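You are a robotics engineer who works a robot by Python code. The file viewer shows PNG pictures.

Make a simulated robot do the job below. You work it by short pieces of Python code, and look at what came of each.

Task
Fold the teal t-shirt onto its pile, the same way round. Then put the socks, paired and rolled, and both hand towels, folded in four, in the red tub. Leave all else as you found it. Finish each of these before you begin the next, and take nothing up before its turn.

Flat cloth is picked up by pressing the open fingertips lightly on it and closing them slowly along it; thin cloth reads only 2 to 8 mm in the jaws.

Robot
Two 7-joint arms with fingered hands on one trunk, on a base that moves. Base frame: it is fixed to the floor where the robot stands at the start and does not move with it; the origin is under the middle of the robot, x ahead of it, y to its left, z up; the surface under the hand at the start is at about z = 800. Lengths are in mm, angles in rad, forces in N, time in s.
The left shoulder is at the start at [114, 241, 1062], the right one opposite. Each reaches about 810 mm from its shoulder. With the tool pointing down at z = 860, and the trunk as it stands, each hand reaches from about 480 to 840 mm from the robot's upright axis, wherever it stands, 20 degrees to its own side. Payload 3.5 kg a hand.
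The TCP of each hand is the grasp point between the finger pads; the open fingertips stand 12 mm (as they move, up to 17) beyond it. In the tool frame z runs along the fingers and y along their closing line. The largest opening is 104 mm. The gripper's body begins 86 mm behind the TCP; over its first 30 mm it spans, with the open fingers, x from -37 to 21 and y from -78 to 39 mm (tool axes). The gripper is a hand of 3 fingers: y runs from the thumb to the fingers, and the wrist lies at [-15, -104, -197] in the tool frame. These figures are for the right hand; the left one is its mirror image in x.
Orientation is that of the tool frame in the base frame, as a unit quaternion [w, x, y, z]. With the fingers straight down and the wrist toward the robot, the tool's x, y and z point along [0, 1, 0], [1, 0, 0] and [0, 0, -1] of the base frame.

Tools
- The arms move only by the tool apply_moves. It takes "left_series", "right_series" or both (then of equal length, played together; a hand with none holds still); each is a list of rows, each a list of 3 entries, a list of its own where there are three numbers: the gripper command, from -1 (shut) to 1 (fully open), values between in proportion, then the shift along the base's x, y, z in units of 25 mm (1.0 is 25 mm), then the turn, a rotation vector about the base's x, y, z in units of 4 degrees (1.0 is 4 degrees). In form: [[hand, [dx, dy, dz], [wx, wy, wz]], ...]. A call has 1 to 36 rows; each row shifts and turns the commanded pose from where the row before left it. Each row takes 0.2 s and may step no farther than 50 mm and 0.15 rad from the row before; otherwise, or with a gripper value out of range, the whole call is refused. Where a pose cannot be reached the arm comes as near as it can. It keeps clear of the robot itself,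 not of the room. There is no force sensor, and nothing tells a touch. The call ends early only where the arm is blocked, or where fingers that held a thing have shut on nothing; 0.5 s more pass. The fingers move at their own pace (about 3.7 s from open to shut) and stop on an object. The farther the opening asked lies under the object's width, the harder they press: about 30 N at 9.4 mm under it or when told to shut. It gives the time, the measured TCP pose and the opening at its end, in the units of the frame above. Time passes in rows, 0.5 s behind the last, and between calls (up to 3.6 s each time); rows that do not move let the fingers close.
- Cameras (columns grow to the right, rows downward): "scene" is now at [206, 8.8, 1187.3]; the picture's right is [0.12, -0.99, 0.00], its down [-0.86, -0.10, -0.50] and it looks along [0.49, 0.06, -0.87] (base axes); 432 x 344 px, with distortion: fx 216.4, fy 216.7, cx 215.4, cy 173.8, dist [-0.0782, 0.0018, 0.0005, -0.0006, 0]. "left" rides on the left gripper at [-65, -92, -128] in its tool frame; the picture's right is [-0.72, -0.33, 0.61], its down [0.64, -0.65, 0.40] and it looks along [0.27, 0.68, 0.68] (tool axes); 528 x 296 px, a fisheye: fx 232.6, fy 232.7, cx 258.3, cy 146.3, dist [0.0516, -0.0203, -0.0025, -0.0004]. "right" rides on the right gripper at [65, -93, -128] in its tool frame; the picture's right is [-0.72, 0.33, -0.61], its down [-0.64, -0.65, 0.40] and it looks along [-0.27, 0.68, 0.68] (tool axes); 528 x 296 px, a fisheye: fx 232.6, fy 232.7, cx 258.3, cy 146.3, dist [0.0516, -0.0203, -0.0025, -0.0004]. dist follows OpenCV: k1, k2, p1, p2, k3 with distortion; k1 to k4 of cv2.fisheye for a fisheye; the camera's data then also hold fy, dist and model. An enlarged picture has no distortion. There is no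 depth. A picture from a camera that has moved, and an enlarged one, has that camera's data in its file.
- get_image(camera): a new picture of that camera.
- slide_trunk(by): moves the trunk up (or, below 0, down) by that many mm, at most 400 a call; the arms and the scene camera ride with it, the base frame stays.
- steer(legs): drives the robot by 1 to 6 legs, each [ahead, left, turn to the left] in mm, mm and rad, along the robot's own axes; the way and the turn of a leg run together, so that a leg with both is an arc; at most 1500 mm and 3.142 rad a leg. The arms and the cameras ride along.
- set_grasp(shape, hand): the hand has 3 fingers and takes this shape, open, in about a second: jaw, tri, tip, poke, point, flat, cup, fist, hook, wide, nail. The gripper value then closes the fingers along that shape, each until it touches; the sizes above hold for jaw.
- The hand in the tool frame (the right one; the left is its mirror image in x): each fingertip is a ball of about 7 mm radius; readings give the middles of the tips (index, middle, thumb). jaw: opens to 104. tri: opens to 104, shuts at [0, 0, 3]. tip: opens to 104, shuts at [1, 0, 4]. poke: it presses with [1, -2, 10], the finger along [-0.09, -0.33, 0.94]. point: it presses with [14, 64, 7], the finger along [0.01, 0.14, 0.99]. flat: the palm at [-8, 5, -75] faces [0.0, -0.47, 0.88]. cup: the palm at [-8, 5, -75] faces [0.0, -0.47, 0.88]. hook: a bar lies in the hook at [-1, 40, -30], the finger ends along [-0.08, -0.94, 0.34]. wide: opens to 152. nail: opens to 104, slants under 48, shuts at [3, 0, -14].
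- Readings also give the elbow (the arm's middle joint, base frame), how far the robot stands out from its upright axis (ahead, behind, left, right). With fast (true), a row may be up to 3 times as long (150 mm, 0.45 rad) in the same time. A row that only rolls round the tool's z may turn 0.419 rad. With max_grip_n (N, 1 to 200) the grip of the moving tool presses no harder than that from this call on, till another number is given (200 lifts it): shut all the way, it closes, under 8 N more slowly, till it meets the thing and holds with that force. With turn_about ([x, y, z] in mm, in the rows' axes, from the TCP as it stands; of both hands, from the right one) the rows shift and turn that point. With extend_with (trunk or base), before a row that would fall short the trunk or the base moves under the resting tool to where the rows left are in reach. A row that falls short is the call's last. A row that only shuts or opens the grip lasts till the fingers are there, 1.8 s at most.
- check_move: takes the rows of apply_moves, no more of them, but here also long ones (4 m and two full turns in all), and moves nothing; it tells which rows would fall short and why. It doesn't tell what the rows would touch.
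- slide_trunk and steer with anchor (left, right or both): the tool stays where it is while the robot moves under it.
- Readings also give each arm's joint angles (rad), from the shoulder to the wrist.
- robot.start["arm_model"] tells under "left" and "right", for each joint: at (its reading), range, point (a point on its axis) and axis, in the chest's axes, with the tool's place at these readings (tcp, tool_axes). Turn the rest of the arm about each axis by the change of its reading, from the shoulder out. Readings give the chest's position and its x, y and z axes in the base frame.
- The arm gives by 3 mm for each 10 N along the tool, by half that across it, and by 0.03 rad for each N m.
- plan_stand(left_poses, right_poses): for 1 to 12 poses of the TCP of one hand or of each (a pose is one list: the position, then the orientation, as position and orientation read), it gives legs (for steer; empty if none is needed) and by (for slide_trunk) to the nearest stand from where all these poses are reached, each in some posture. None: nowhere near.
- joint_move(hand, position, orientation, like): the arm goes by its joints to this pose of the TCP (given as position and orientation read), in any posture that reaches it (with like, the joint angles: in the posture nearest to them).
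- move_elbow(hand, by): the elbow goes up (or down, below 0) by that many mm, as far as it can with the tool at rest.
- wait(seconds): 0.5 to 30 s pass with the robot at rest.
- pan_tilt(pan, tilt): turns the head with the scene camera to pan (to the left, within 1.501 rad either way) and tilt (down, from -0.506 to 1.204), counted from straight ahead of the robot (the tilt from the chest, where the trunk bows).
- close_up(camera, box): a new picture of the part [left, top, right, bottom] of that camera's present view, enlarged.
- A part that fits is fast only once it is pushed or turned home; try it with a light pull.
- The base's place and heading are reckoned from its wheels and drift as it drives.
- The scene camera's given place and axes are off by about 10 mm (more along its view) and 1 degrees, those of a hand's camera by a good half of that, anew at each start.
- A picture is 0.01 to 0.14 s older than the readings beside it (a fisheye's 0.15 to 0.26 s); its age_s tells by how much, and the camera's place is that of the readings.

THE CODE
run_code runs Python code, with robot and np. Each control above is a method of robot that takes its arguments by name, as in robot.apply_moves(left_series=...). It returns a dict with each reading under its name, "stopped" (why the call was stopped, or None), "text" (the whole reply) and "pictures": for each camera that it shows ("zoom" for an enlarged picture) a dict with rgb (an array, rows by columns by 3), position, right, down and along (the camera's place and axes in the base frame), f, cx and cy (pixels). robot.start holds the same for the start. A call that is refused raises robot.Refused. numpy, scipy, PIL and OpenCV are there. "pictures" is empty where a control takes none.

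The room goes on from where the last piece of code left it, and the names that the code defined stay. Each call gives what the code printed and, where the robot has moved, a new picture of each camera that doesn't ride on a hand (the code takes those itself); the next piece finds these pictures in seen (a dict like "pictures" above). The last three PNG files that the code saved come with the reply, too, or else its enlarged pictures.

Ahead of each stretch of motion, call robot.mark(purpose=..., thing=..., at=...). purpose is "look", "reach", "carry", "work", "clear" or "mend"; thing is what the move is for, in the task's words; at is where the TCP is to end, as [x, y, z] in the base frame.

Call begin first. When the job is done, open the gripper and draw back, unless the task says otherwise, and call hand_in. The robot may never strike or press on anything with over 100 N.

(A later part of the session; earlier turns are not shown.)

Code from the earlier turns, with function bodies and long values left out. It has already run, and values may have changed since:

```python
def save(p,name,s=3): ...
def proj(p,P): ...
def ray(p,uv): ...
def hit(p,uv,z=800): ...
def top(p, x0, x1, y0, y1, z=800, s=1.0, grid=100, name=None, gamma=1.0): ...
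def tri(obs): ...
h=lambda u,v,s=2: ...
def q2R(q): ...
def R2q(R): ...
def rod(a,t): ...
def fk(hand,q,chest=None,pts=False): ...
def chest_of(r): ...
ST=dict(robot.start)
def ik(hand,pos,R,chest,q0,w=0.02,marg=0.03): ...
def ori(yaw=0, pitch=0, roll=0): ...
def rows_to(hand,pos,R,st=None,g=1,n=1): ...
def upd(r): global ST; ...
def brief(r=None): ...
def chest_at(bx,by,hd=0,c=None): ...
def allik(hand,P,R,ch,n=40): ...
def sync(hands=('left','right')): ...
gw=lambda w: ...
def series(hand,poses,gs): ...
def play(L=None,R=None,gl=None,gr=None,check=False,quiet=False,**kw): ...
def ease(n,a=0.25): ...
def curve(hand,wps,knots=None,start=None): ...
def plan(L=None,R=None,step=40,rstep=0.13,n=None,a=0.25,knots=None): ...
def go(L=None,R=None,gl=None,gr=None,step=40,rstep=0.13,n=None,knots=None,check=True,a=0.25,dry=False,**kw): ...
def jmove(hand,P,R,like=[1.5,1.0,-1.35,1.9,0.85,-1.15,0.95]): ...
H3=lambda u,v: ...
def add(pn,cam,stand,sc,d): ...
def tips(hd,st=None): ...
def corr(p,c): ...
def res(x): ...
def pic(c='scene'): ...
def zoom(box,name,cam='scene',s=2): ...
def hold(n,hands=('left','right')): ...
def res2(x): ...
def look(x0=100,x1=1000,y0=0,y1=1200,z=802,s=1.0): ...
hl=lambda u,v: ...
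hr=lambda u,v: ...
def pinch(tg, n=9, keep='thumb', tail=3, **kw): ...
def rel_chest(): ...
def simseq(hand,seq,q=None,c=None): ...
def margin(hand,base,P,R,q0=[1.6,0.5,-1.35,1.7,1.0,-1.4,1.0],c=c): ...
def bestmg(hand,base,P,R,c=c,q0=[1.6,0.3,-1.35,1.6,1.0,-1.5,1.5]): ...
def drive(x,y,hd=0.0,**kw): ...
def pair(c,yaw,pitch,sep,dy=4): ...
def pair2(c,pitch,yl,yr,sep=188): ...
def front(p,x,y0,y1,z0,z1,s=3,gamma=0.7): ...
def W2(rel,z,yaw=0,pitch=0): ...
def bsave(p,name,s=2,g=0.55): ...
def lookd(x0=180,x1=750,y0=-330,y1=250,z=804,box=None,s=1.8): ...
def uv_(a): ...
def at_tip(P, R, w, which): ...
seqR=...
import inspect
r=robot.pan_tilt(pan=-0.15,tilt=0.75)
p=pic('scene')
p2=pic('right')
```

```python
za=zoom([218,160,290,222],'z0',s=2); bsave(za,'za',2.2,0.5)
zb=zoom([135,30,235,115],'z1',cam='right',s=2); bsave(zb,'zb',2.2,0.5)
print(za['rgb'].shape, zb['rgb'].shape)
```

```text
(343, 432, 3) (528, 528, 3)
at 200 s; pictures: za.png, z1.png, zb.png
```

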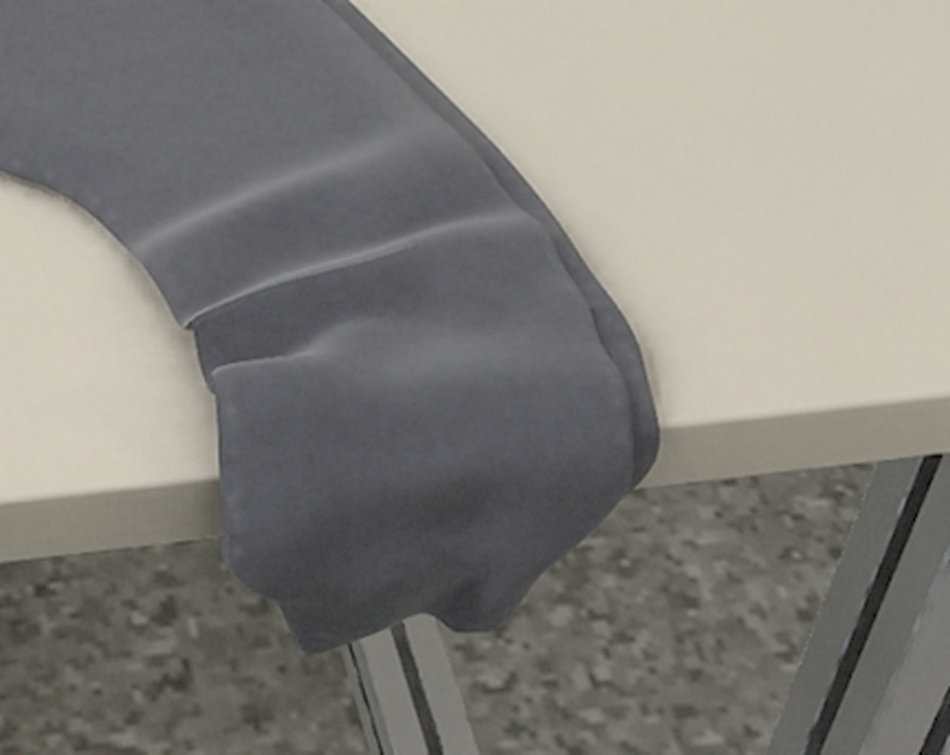

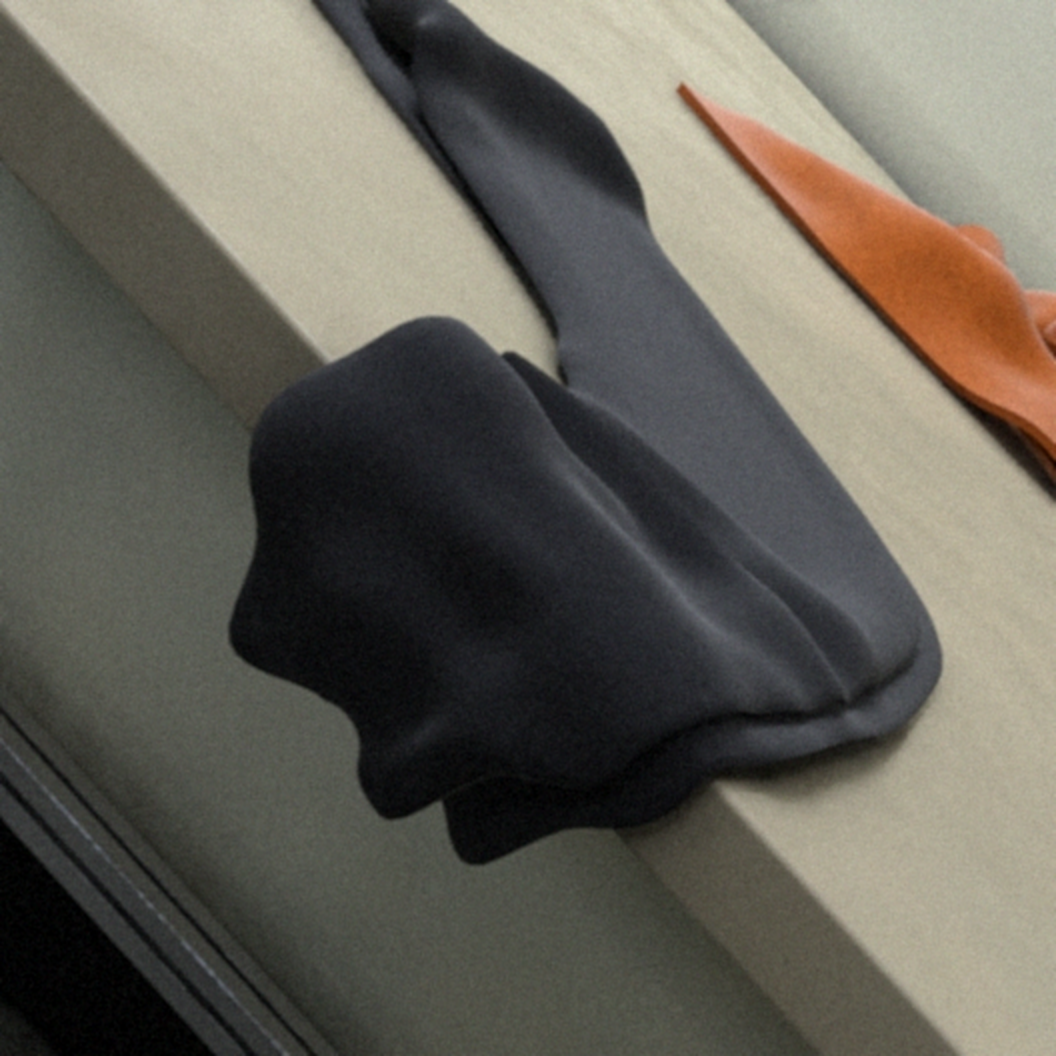

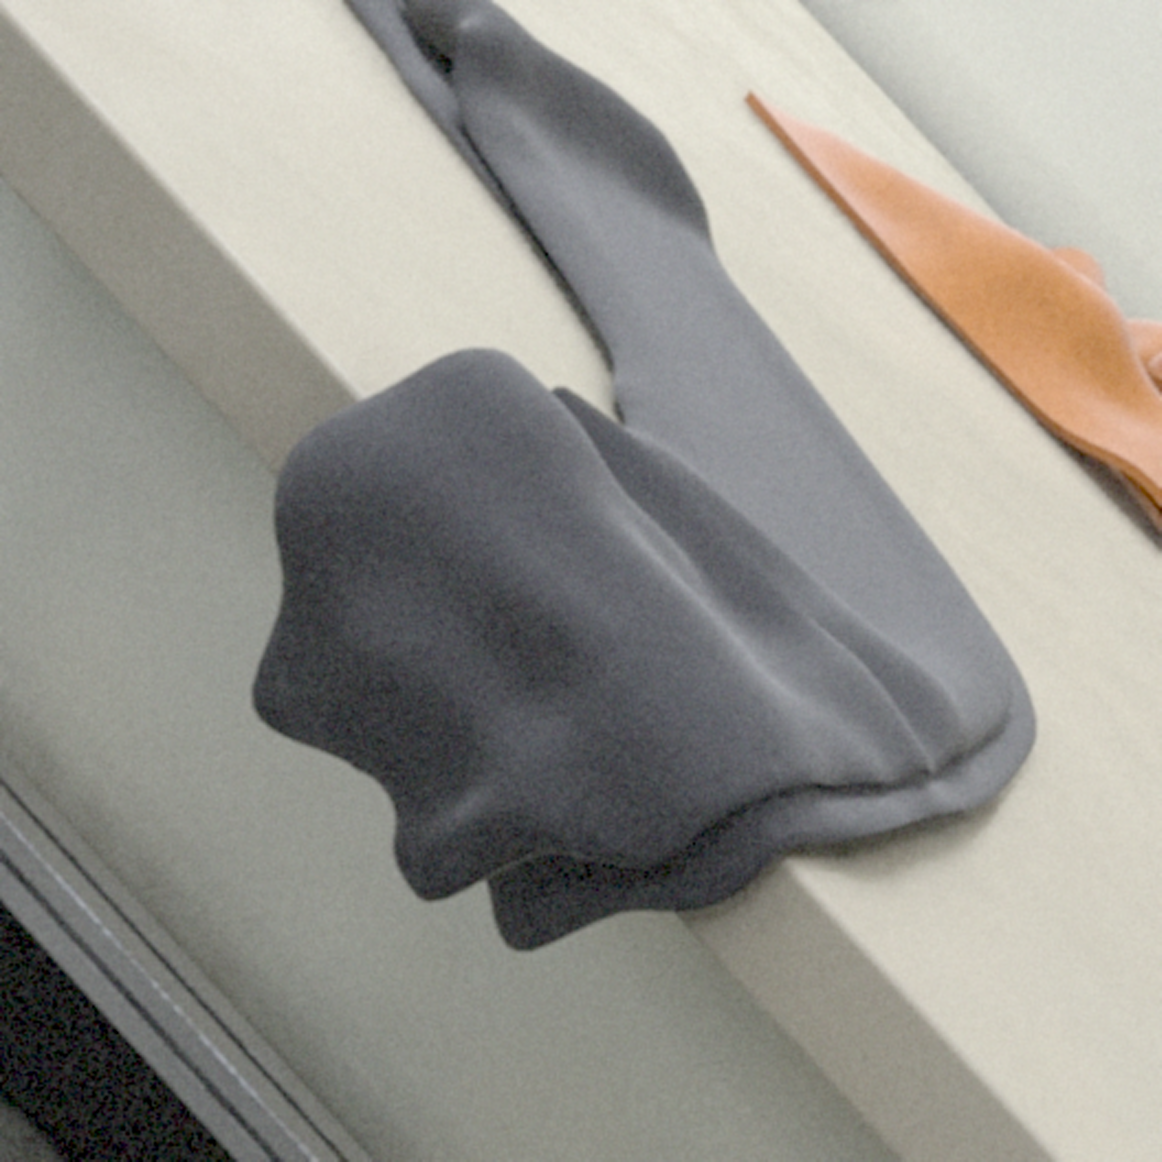

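```python
Ra=ori(12,35,0)
tA=np.array([257,-113,811.0]); tB=tA-22*np.array([np.cos(np.radians(12)),np.sin(np.radians(12)),0])
PA=at_tip(tA,Ra,104,'f'); PB=at_tip(tB,Ra,104,'f')
print(PA,PB)
Rb=ori(8,60,0); PC=at_tip(tB+[-8,0,32],Rb,104,'f'); print(PC)
robot.mark(purpose='reach',thing='socks (toe ends)',at=[float(v) for v in PA])
go(R=[(PA+[-45,-70,60],ori(14,32,0)),(PA+[-3,-3,28],Ra)],gr=1.0,n=12)
p2=pic('right'); bsave(p2,'r',2,0.6)
za=zoom([200,130,340,240],'z0',s=2); bsave(za,'za',2.4,0.6)
print(tips('right'))
```

```text
(array([ 207.65029827, -123.48960292,  780.18985282]), Rotation.from_matrix(array([[-0.20791169,  0.80125161,  0.56104242],
                            [ 0.9781476 ,  0.17031129,  0.11925325],
                            [ 0.        ,  0.57357644, -0.81915204]]))) (array([ 186.13105105, -128.06366012,  780.18985282]), Rotation.from_matrix(array([[-0.20791169,  0.80125161,  0.56104242],
                            [ 0.9781476 ,  0.17031129,  0.11925325],
                            [ 0.        ,  0.57357644, -0.81915204]])))
(array([ 195.09473473, -122.12561521,  793.75450118]), Rotation.from_matrix(array([[-1.39173101e-01,  4.95134034e-01,  8.57597304e-01],
                            [ 9.90268069e-01,  6.95865505e-02,  1.20527441e-01],
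                            [-5.55111512e-17,  8.66025404e-01, -5.00000000e-01]])))
Traceback (most recent call last):
  File "code74", line 6, in <module>
    robot.mark(purpose='reach',thing='socks (toe ends)',at=[float(v) for v in PA])
                                                            ~~~~~^^^
TypeError: only length-1 arrays can be converted to Python scalars
at 200 s; pictures: none, as the robot has not moved
```

```python
def mk(purpose,thing,P): robot.mark(purpose=purpose,thing=thing,at=[float(v) for v in P])
PA=at_tip(tA,Ra,104,'f')[0]; PB=at_tip(tB,Ra,104,'f')[0]
mk('reach','socks (toe ends)',PA)
go(R=[(PA+[-45,-70,60],ori(14,32,0)),(PA+[-3,-3,28],Ra)],gr=1.0,n=12)
p2=pic('right'); bsave(p2,'r',2,0.6)
za=zoom([200,130,340,240],'z0',s=2); bsave(za,'za',2.4,0.6)
print(tips('right'))
```

```text
CHECK: right hand would fall short: row 2, 3, 4, 5, 7 (row 2: joint 4 at its end (1 is at the shoulder); short by 18.0 mm and 0.017 rad; another posture of the arm reaches the last pose; with extend_with the robot looks for a place from which the rows are in reach)
right fingertips at the last pose, as now bent (base frame): [[232.0, -114.0, 823.0], [235.0, -131.0, 823.0], [180.0, -131.0, 787.0]]
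Traceback (most recent call last):
  File "code75", line 4, in <module>
    go(R=[(PA+[-45,-70,60],ori(14,32,0)),(PA+[-3,-3,28],Ra)],gr=1.0,n=12)
    ~~^^^^^^^^^^^^^^^^^^^^^^^^^^^^^^^^^^^^^^^^^^^^^^^^^^^^^^^^^^^^^^^^^^^
  File "code13", line 67, in go
    if not ok: raise RuntimeError('out of reach')
               ^^^^^^^^^^^^^^^^^^^^^^^^^^^^^^^^^^
RuntimeError: out of reach
at 200 s; pictures: scene
```

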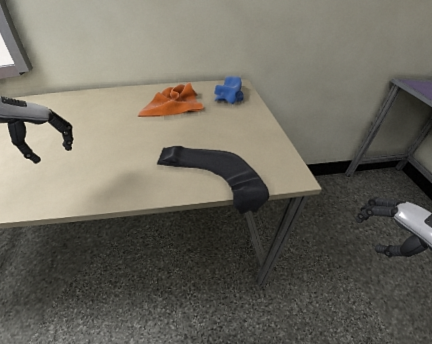

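```python
go(R=[(np.array([140,-285,858.]),ori(16,27,0)),(np.array([188,-190,842.]),ori(13,32,0)),(PA+[-3,-3,28],Ra)],gr=1.0,n=12)
p2=pic('right'); bsave(p2,'r',2,0.6)
za=zoom([200,130,340,240],'z0',s=2); bsave(za,'za',2.4,0.6)
print(tips('right'))
```

```text
CHECK: every row is in reach
   right err [-0.5  0.3  0.1] w 103.0 tips [[6.6, 56.4, 3.1], [-11.1, 59.2, 5.0], [0.6, -59.4, 1.4]]
[[ 249.7757052  -109.50804632  837.9372026 ]
 [ 256.82230589 -126.09349907  838.02762319]
 [ 157.21042708 -135.84745426  773.23453746]]
at 203 s; pictures: scene, r.png, z0.png, za.png
```

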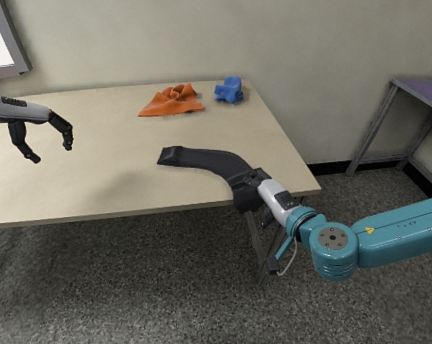

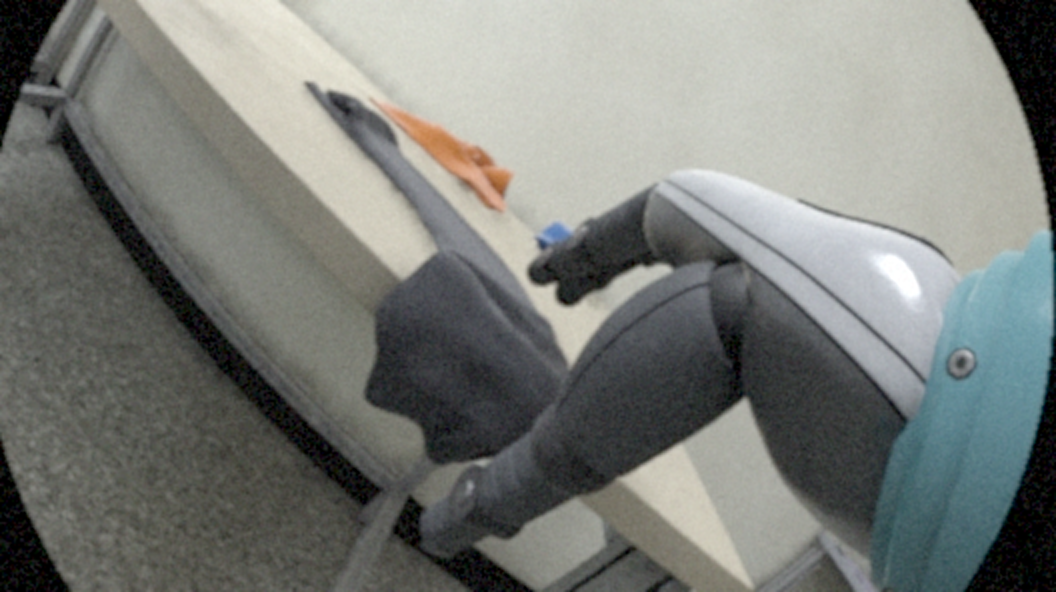

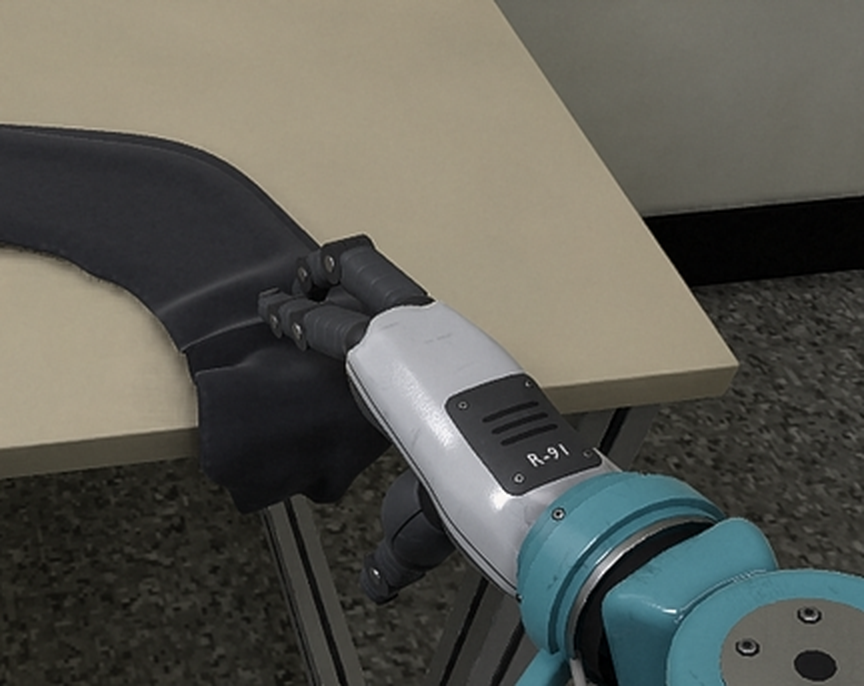

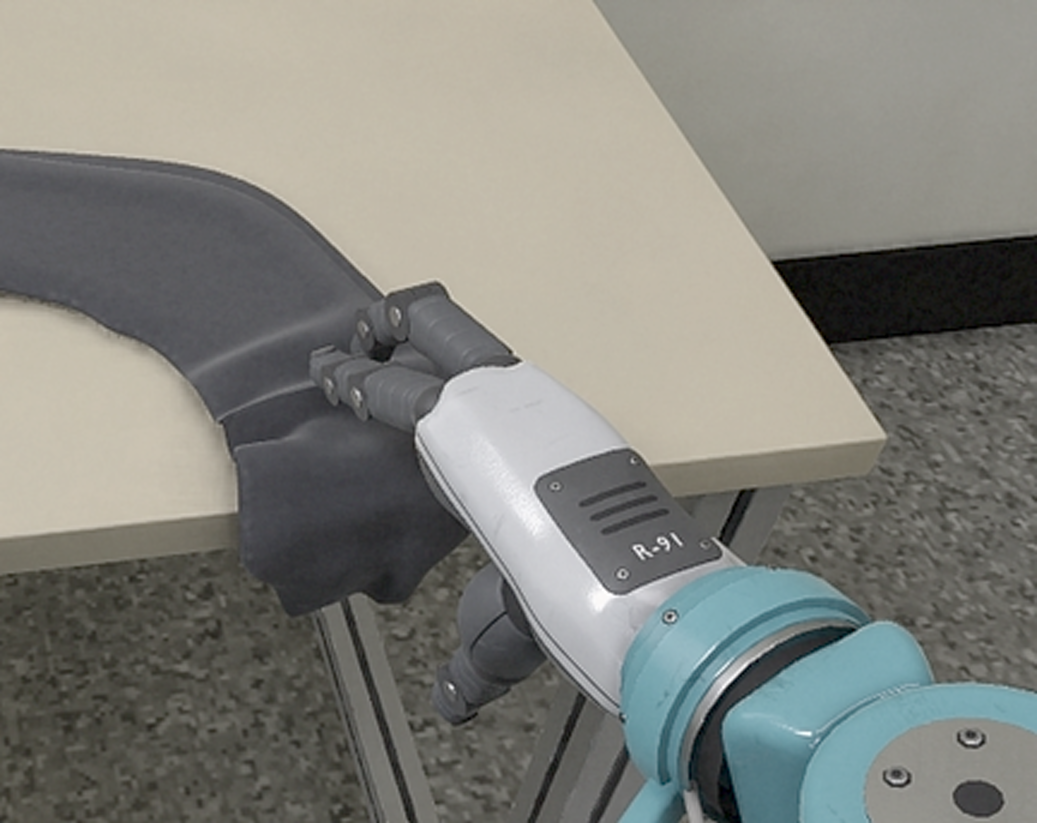

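```python
mk('work','socks (draw the toes out over the edge)',PB)
go(R=[(PA+[0,0,0.5],Ra)],n=3)
go(R=[(PB+[0,0,0.5],Ra)],n=4)
Rb=ori(8,62,0); PC=at_tip(tB+[-14,0,30],Rb,104,'f')[0]
mk('reach','socks (toe ends)',[205,-118,797])
go(R=[(PB+[0,0,14],ori(11,39,0)),(PC,Rb)],n=6)
p2=pic('right'); bsave(p2,'r',2,0.6)
za=zoom([200,130,340,240],'z0',s=2); bsave(za,'za',2.4,0.6)
print(tips('right'))
```

```text
CHECK: every row is in reach
   right err [-0.6 -0.2  0.3] w 103.0 tips [[6.6, 56.4, 3.1], [-11.3, 60.2, 3.4], [0.2, -59.7, 1.7]]
CHECK: every row is in reach
   right err [-0.2 -0.2 -0.2] w 104.0 tips [[6.2, 59.9, 1.9], [-11.3, 60.2, 3.4], [0.2, -59.7, 1.7]]
CHECK: every row is in reach
   right err [-0.1 -0.6 -0.3] w 101.0 tips [[6.3, 58.1, 1.8], [-10.4, 58.3, 3.7], [0.3, -59.3, 2.0]]
[[ 218.54636186 -112.20031973  840.66900552]
 [ 222.59100822 -128.50064036  839.97590875]
 [ 164.70672425 -125.88458359  737.06961197]]
at 207 s; pictures: scene, r.png, z0.png, za.png
```

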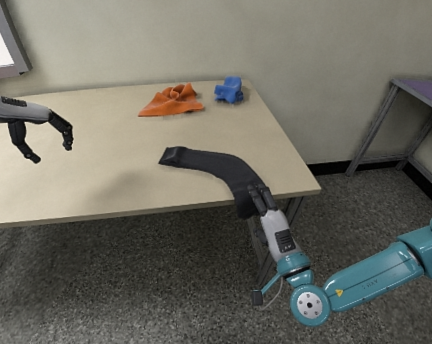

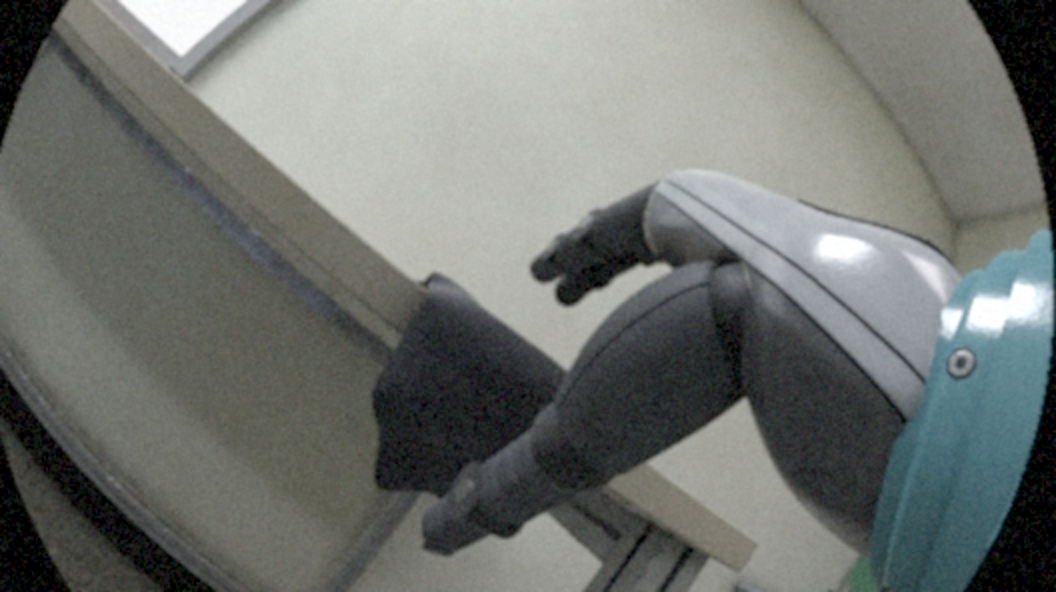

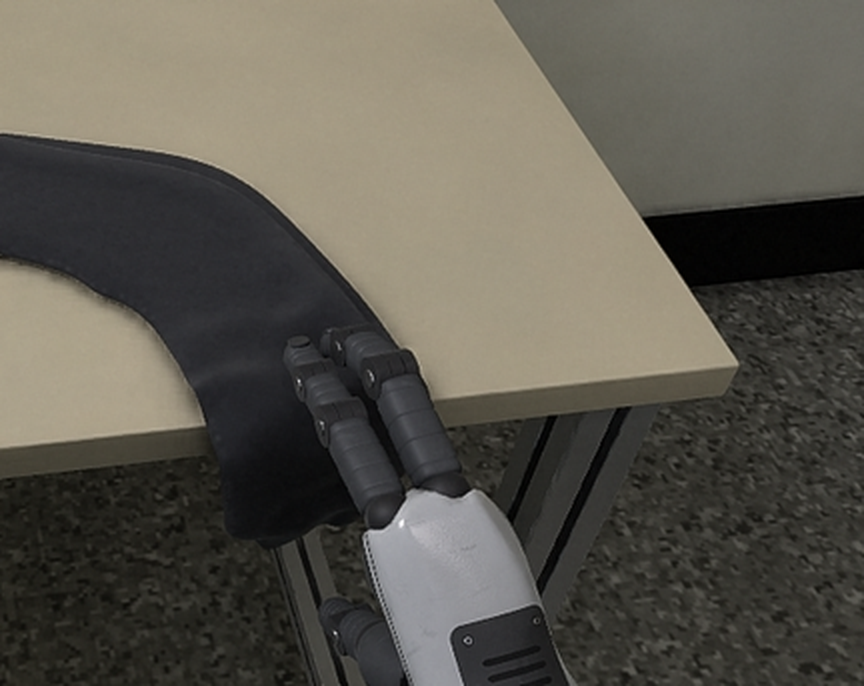

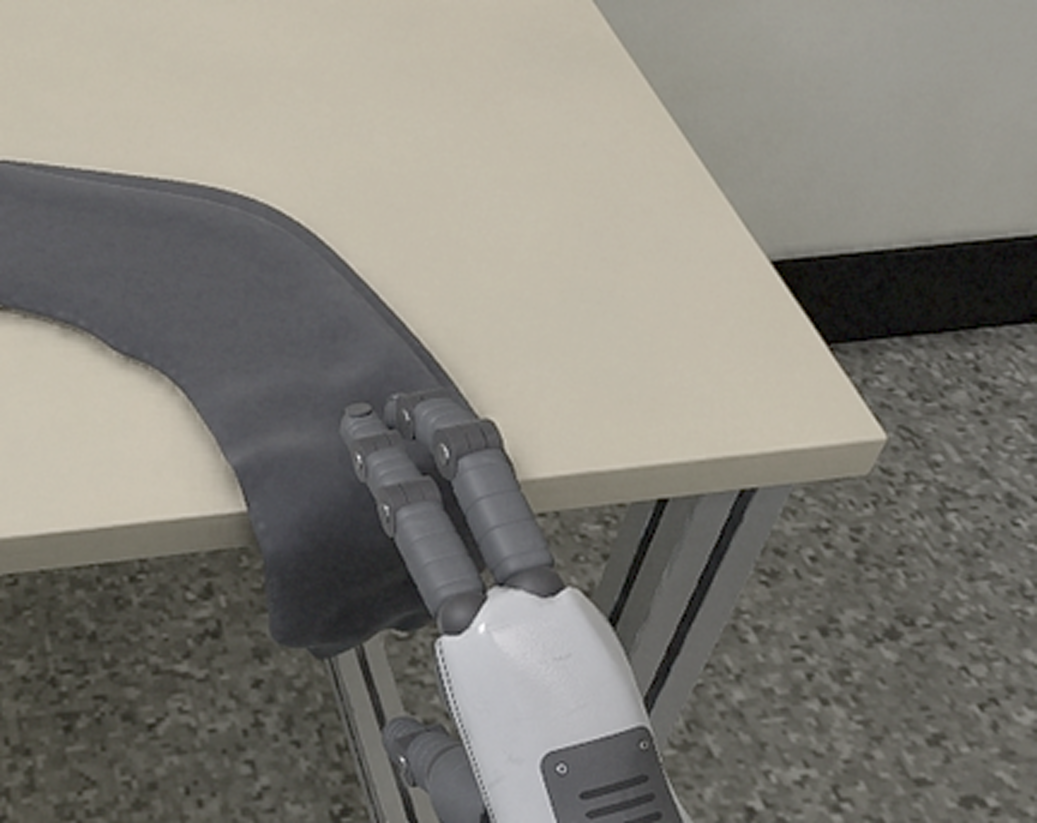

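```python
za=zoom([220,175,290,231],'z0',s=1); bsave(za,'za',2.4,0.5)
zb=zoom([165,120,325,280],'z1',cam='right',s=1); bsave(zb,'zb',2.0,0.5)
front(zb,215,-200,-40,700,840,5,10,'f') if False else None
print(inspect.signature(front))
```

```text
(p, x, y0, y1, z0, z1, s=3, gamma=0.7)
at 207 s; pictures: za.png, z1.png, zb.png
```

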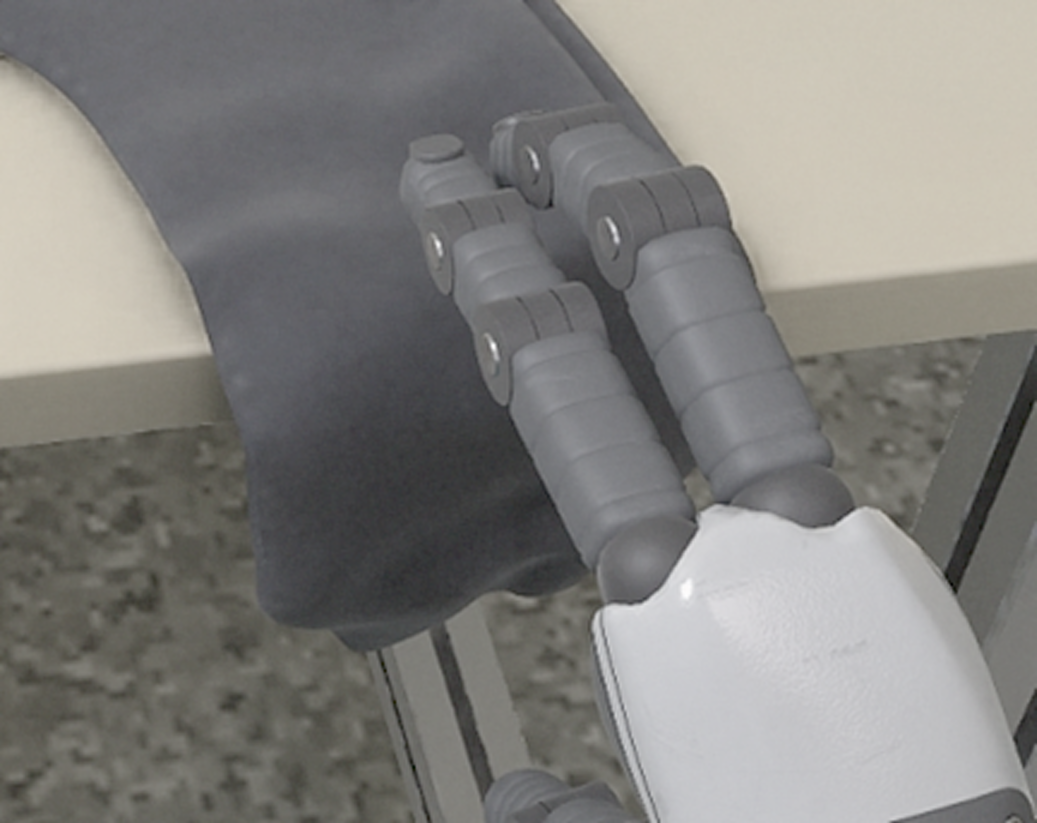

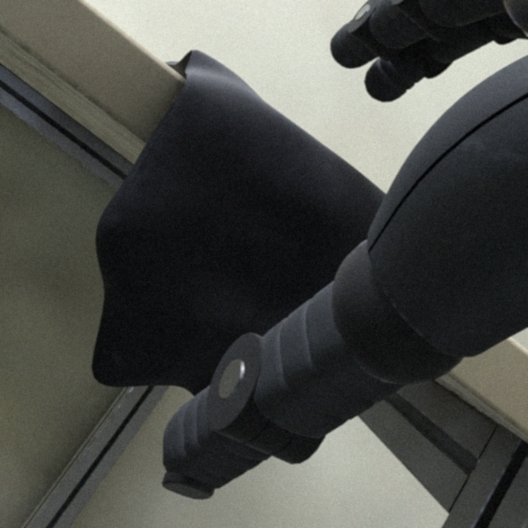

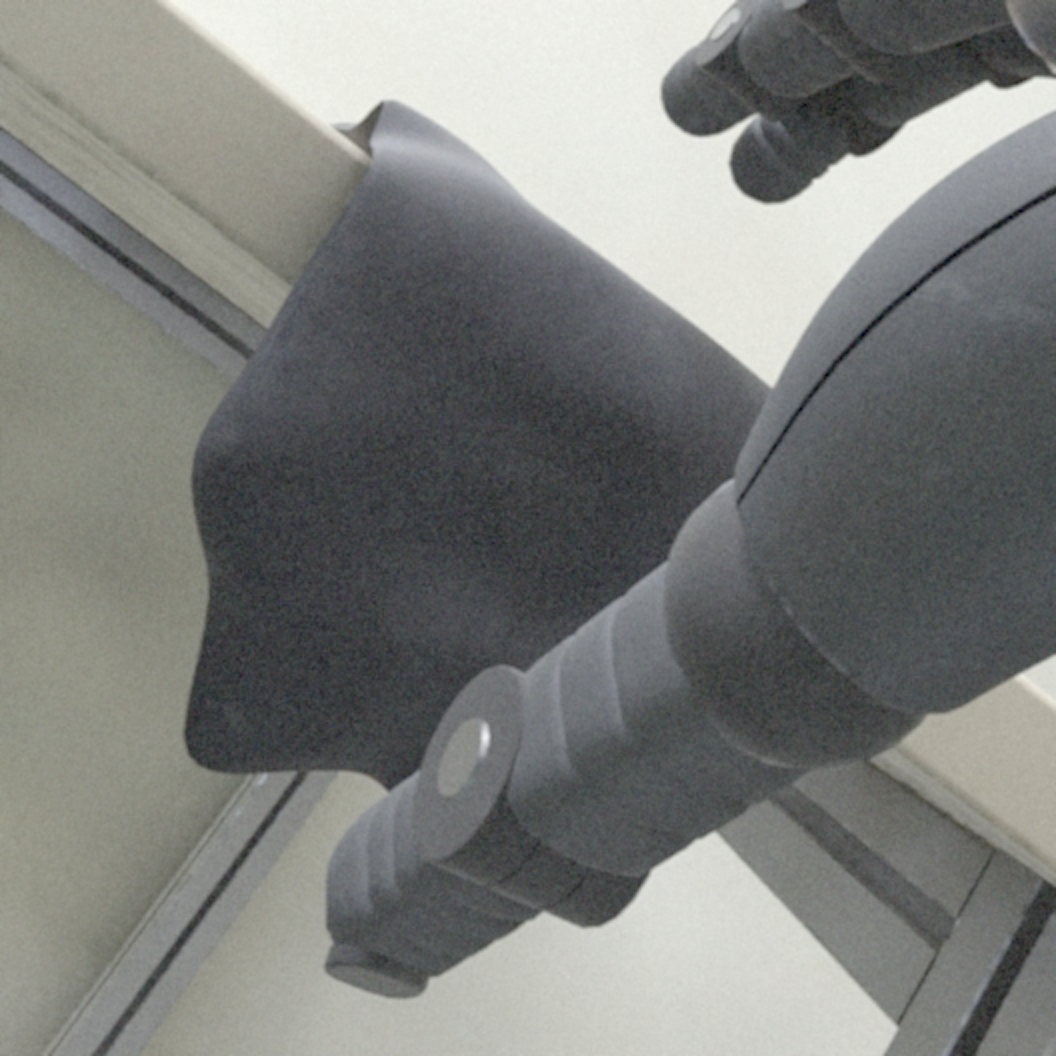

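```python
print(tri([(za,(360/2.4,650/2.4)),(zb,(200/2,762/2))]))
print(tri([(za,(275/2.4,618/2.4)),(zb,(195/2,460/2))]))
print(tri([(za,(485/2.4,592/2.4)),(zb,(365/2,772/2))]))
def ray_x(p,uv,x):
    a=hit(p,uv,700)[0]; b=hit(p,uv,800)[0]; t=(x-a[0])/(b[0]-a[0]); return a+t*(b-a)
for uv in [(360,650),(485,592),(540,597),(580,578),(690,470),(230,400),(765,300)]:
    print(uv,[np.round(ray_x(za,(uv[0]/2.4,uv[1]/2.4),x)) for x in (205,215)])
```

```text
(array([ 206.6, -109.5,  728. ]), array([0.3, 0.3]))
(array([196.8, -87.4, 756.7]), array([1.1, 1.1]))
(array([ 210. , -130.4,  737.2]), array([2.1, 2.1]))
(360, 650) [array([ 205., -109.,  731.]), array([ 215., -113.,  715.])]
(485, 592) [array([ 205., -130.,  745.]), array([ 215., -135.,  729.])]
(540, 597) [array([ 205., -141.,  741.]), array([ 215., -146.,  725.])]
(580, 578) [array([ 205., -148.,  745.]), array([ 215., -153.,  730.])]
(690, 470) [array([ 205., -163.,  775.]), array([ 215., -169.,  760.])]
(230, 400) [array([205., -78., 810.]), array([215., -81., 796.])]
(765, 300) [array([ 205., -167.,  820.]), array([ 215., -173.,  807.])]
at 207 s; pictures: none, as the robot has not moved
```

```python
def T(t,yaw,pitch,w=104,which='t'): return at_tip(np.array(t,float),ori(yaw,pitch,0),w,which)
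wps=[T([192,-124,706],5,88),T([230,-123,709],3,102),T([221,-123,717],3,103),T([207,-123,729],3,104),T([196,-124,746],3,104),T([191,-124,766],3,102)]
for P,R in wps: print(np.round(P), 'fing',np.round(P+R.apply([0,59,4])))
go(R=wps,n=20,dry=True)
```

```text
[ 191. -124.  766.] fing [ 197. -124.  824.]
[ 215. -124.  767.] fing [ 206. -124.  825.]
[ 205. -124.  774.] fing [ 195. -124.  833.]
[ 190. -124.  786.] fing [ 179. -124.  844.]
[ 179. -125.  803.] fing [ 168. -125.  861.]
[ 176. -125.  824.] fing [ 167. -125.  882.]
CHECK: every row is in reach
at 207 s; pictures: scene
```

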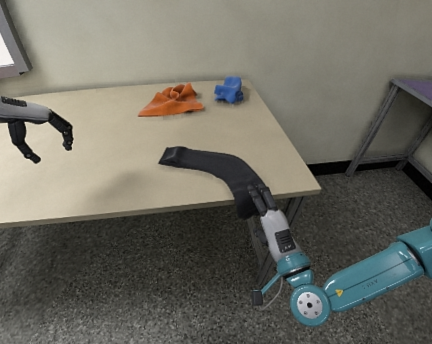

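```python
mk('reach','socks (toe ends)',wps[-1][0])
go(R=wps,n=20)
p2=pic('right'); bsave(p2,'r',2,0.6)
za=zoom([220,175,290,231],'z0',s=1); bsave(za,'za',2.4,0.5)
zb=zoom([165,120,325,280],'z1',cam='right',s=1); bsave(zb,'zb',2.0,0.5)
print(tips('right')); brief()
```

```text
CHECK: every row is in reach
   right err [-0.  -0.3 -0.3] w 101.0 tips [[6.3, 58.1, 1.8], [-10.4, 58.3, 3.7], [0.0, -60.1, 2.2]]
[[ 164.9279103  -119.35552995  880.47956932]
 [ 167.51542793 -135.95404227  881.05761895]
 [ 190.50708835 -124.34917974  765.01589922]]
t 211.9 stopped None base [-334.3, 38.9, 0.002] chest [-240.6, 39.4, 1066.8] trunk [-161.0, 593.0]
  left [306.1, 325.1, 929.5] [-0.002, 0.953, 0.302, -0.001] w 50.5 q [1.77, 0.866, -1.22, 1.262, 1.782, -1.299, -0.581] elb [-3.0, 491.0, 1057.0]
  right [175.7, -125.1, 823.3] [0.537, 0.434, 0.454, 0.563] w 101.0 q [0.77, 0.634, -1.517, 1.585, -1.883, -1.695, 2.213] elb [-97.0, -357.0, 834.0]
at 213 s; pictures: scene, za.png, z1.png, zb.png
```

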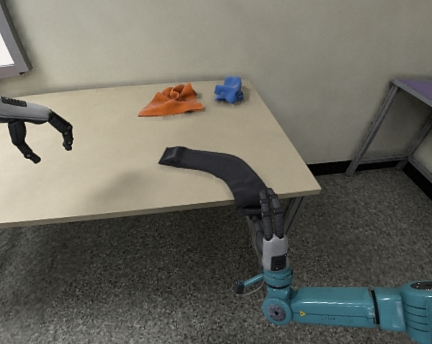

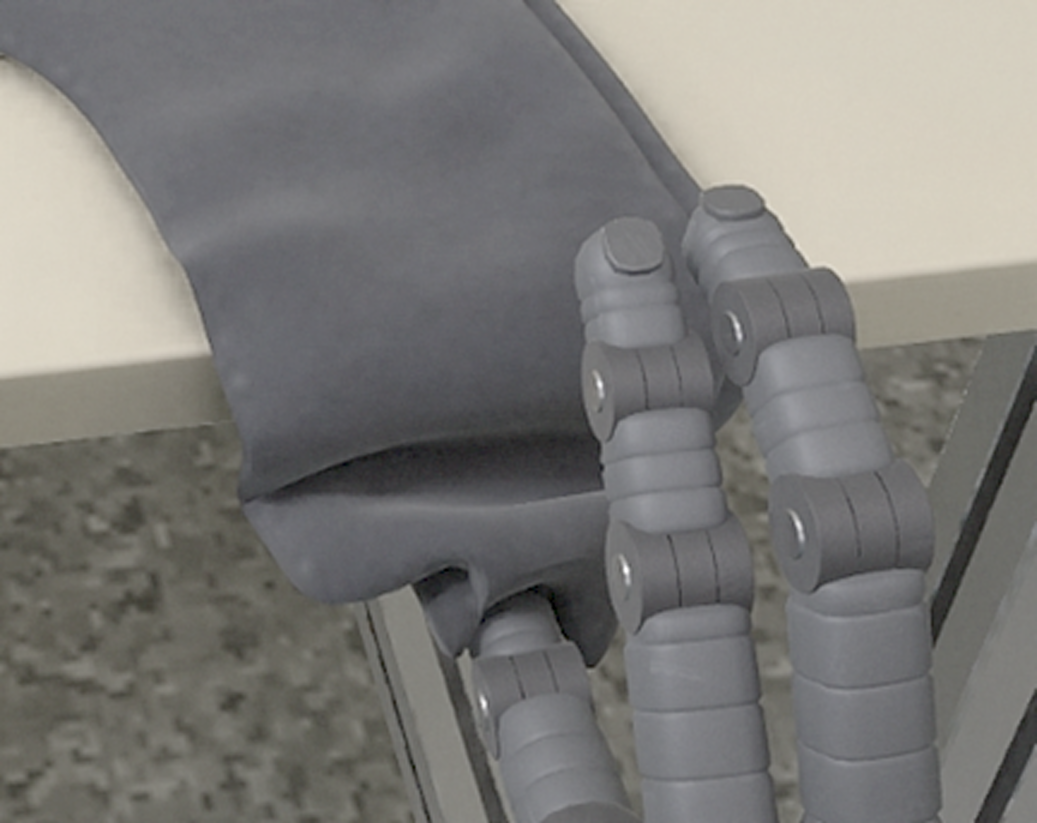

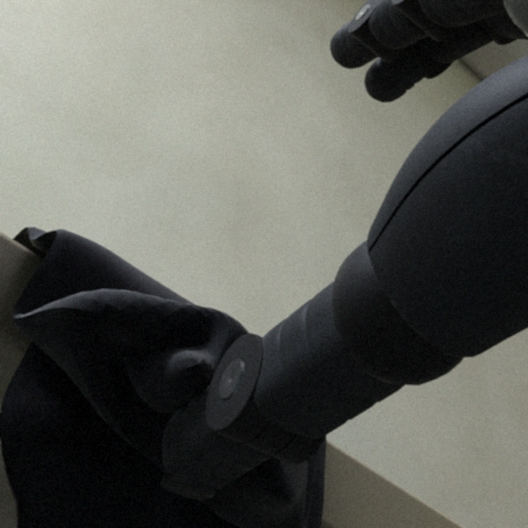

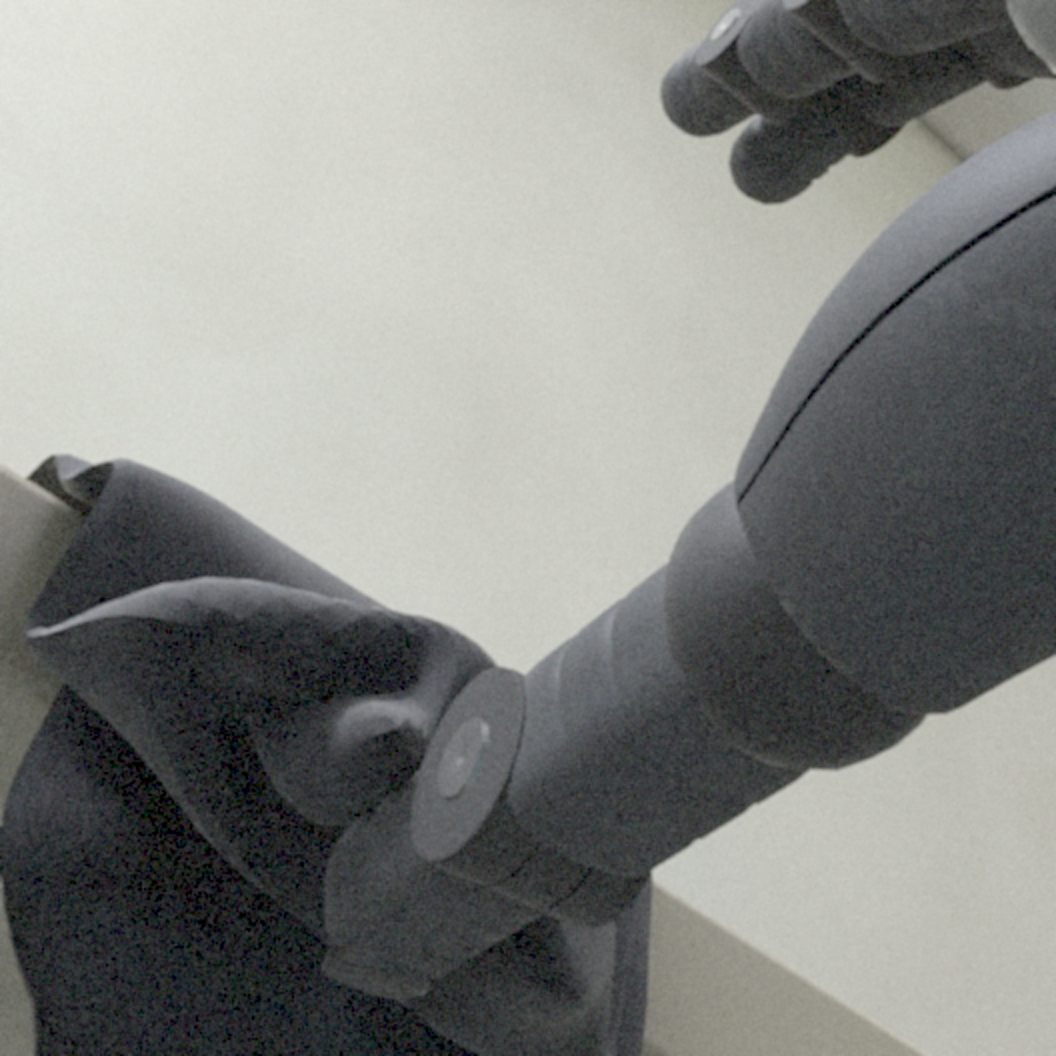

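```python
bsave(p2,'r',2,0.5)
zb=zoom([125,176,285,296],'z1',cam='right',s=1); bsave(zb,'zb',2.0,0.42)
```

```text
at 213 s; pictures: r.png, z1.png, zb.png
```

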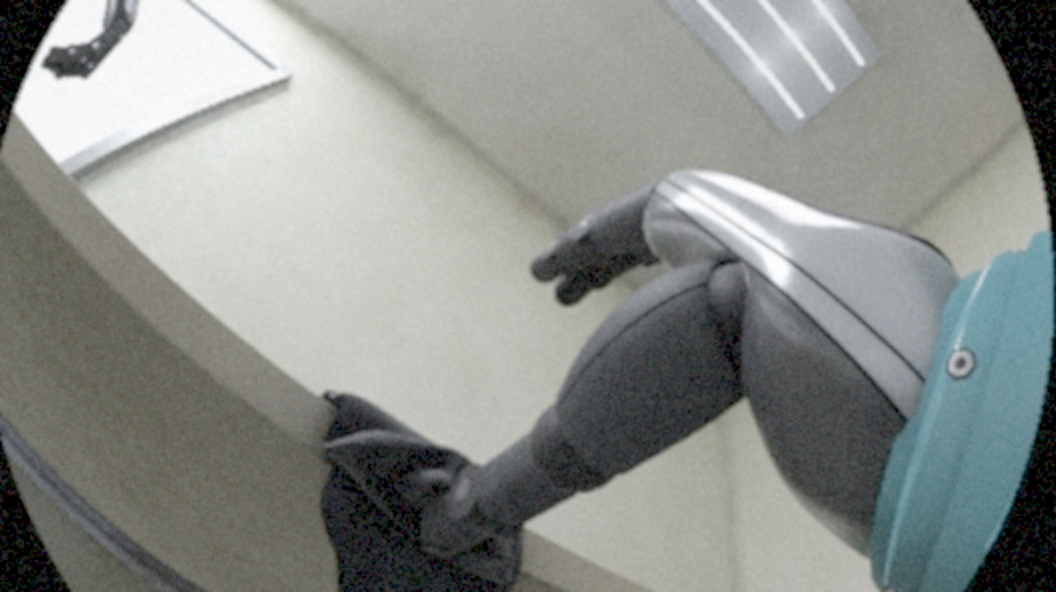

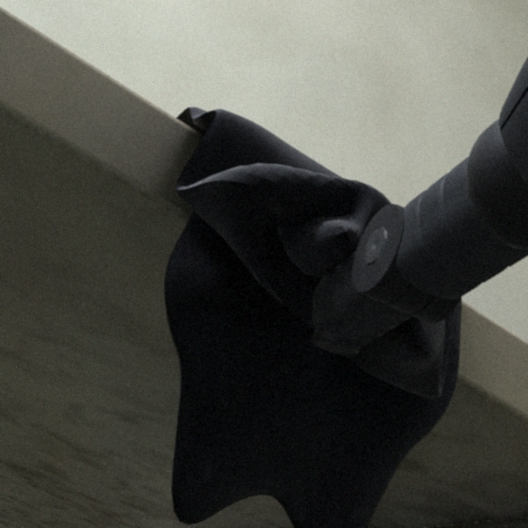

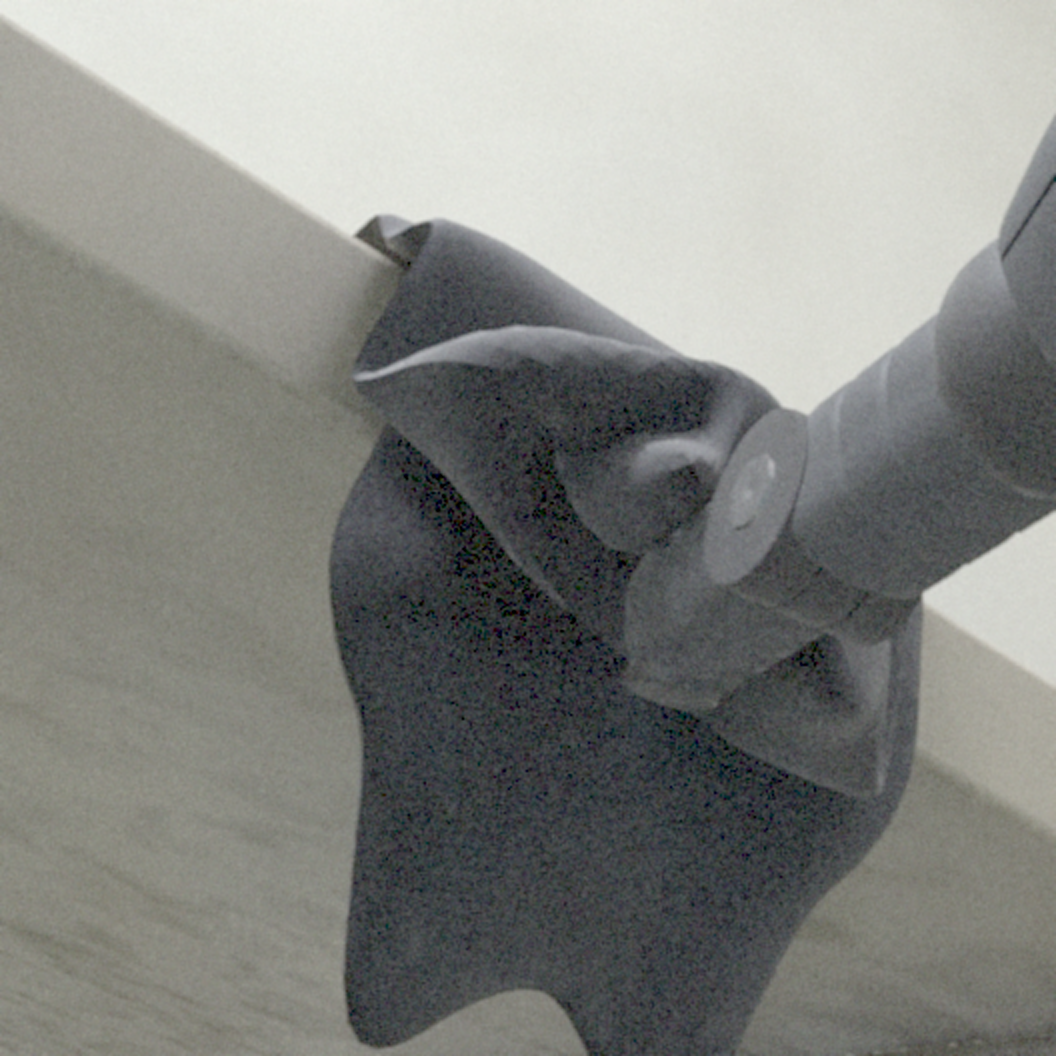

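```python
for uv in [(530,990),(380,1045),(890,810)]:
    print(uv,[np.round(ray_x(zb,(uv[0]/2,uv[1]/2),x)) for x in (210,218)])
w1=[T([194,-125,738],3,103),T([208,-125,714],3,103),T([232,-126,711],3,103),T([240,-126,722],3,103),T([240,-126,743],3,103)]
mk('mend','socks (get the thumb under both toes)',w1[-1][0])
go(R=w1,n=11)
p2=pic('right'); bsave(p2,'r',2,0.5)
za=zoom([220,175,290,231],'z0',s=1); bsave(za,'za',2.4,0.5)
zb=zoom([155,166,315,296],'z1',cam='right',s=1); bsave(zb,'zb',2.0,0.42)
print(tips('right'))
```

```text
(530, 990) [array([ 210., -130.,  739.]), array([ 218., -133.,  740.])]
(380, 1045) [array([ 210., -118.,  731.]), array([ 218., -120.,  732.])]
(890, 810) [array([ 210., -168.,  768.]), array([ 218., -173.,  772.])]
CHECK: every row is in reach
   right err [-0.2  0.2 -0.3] w 101.0 tips [[6.3, 58.1, 1.8], [-10.4, 58.3, 3.7], [0.0, -60.1, 2.2]]
[[ 211.96421257 -120.81389102  857.0159568 ]
 [ 214.58754465 -137.4036457   857.67789965]
 [ 239.06783408 -126.0833995   741.91289002]]
at 216 s; pictures: scene, za.png, z1.png, zb.png
```

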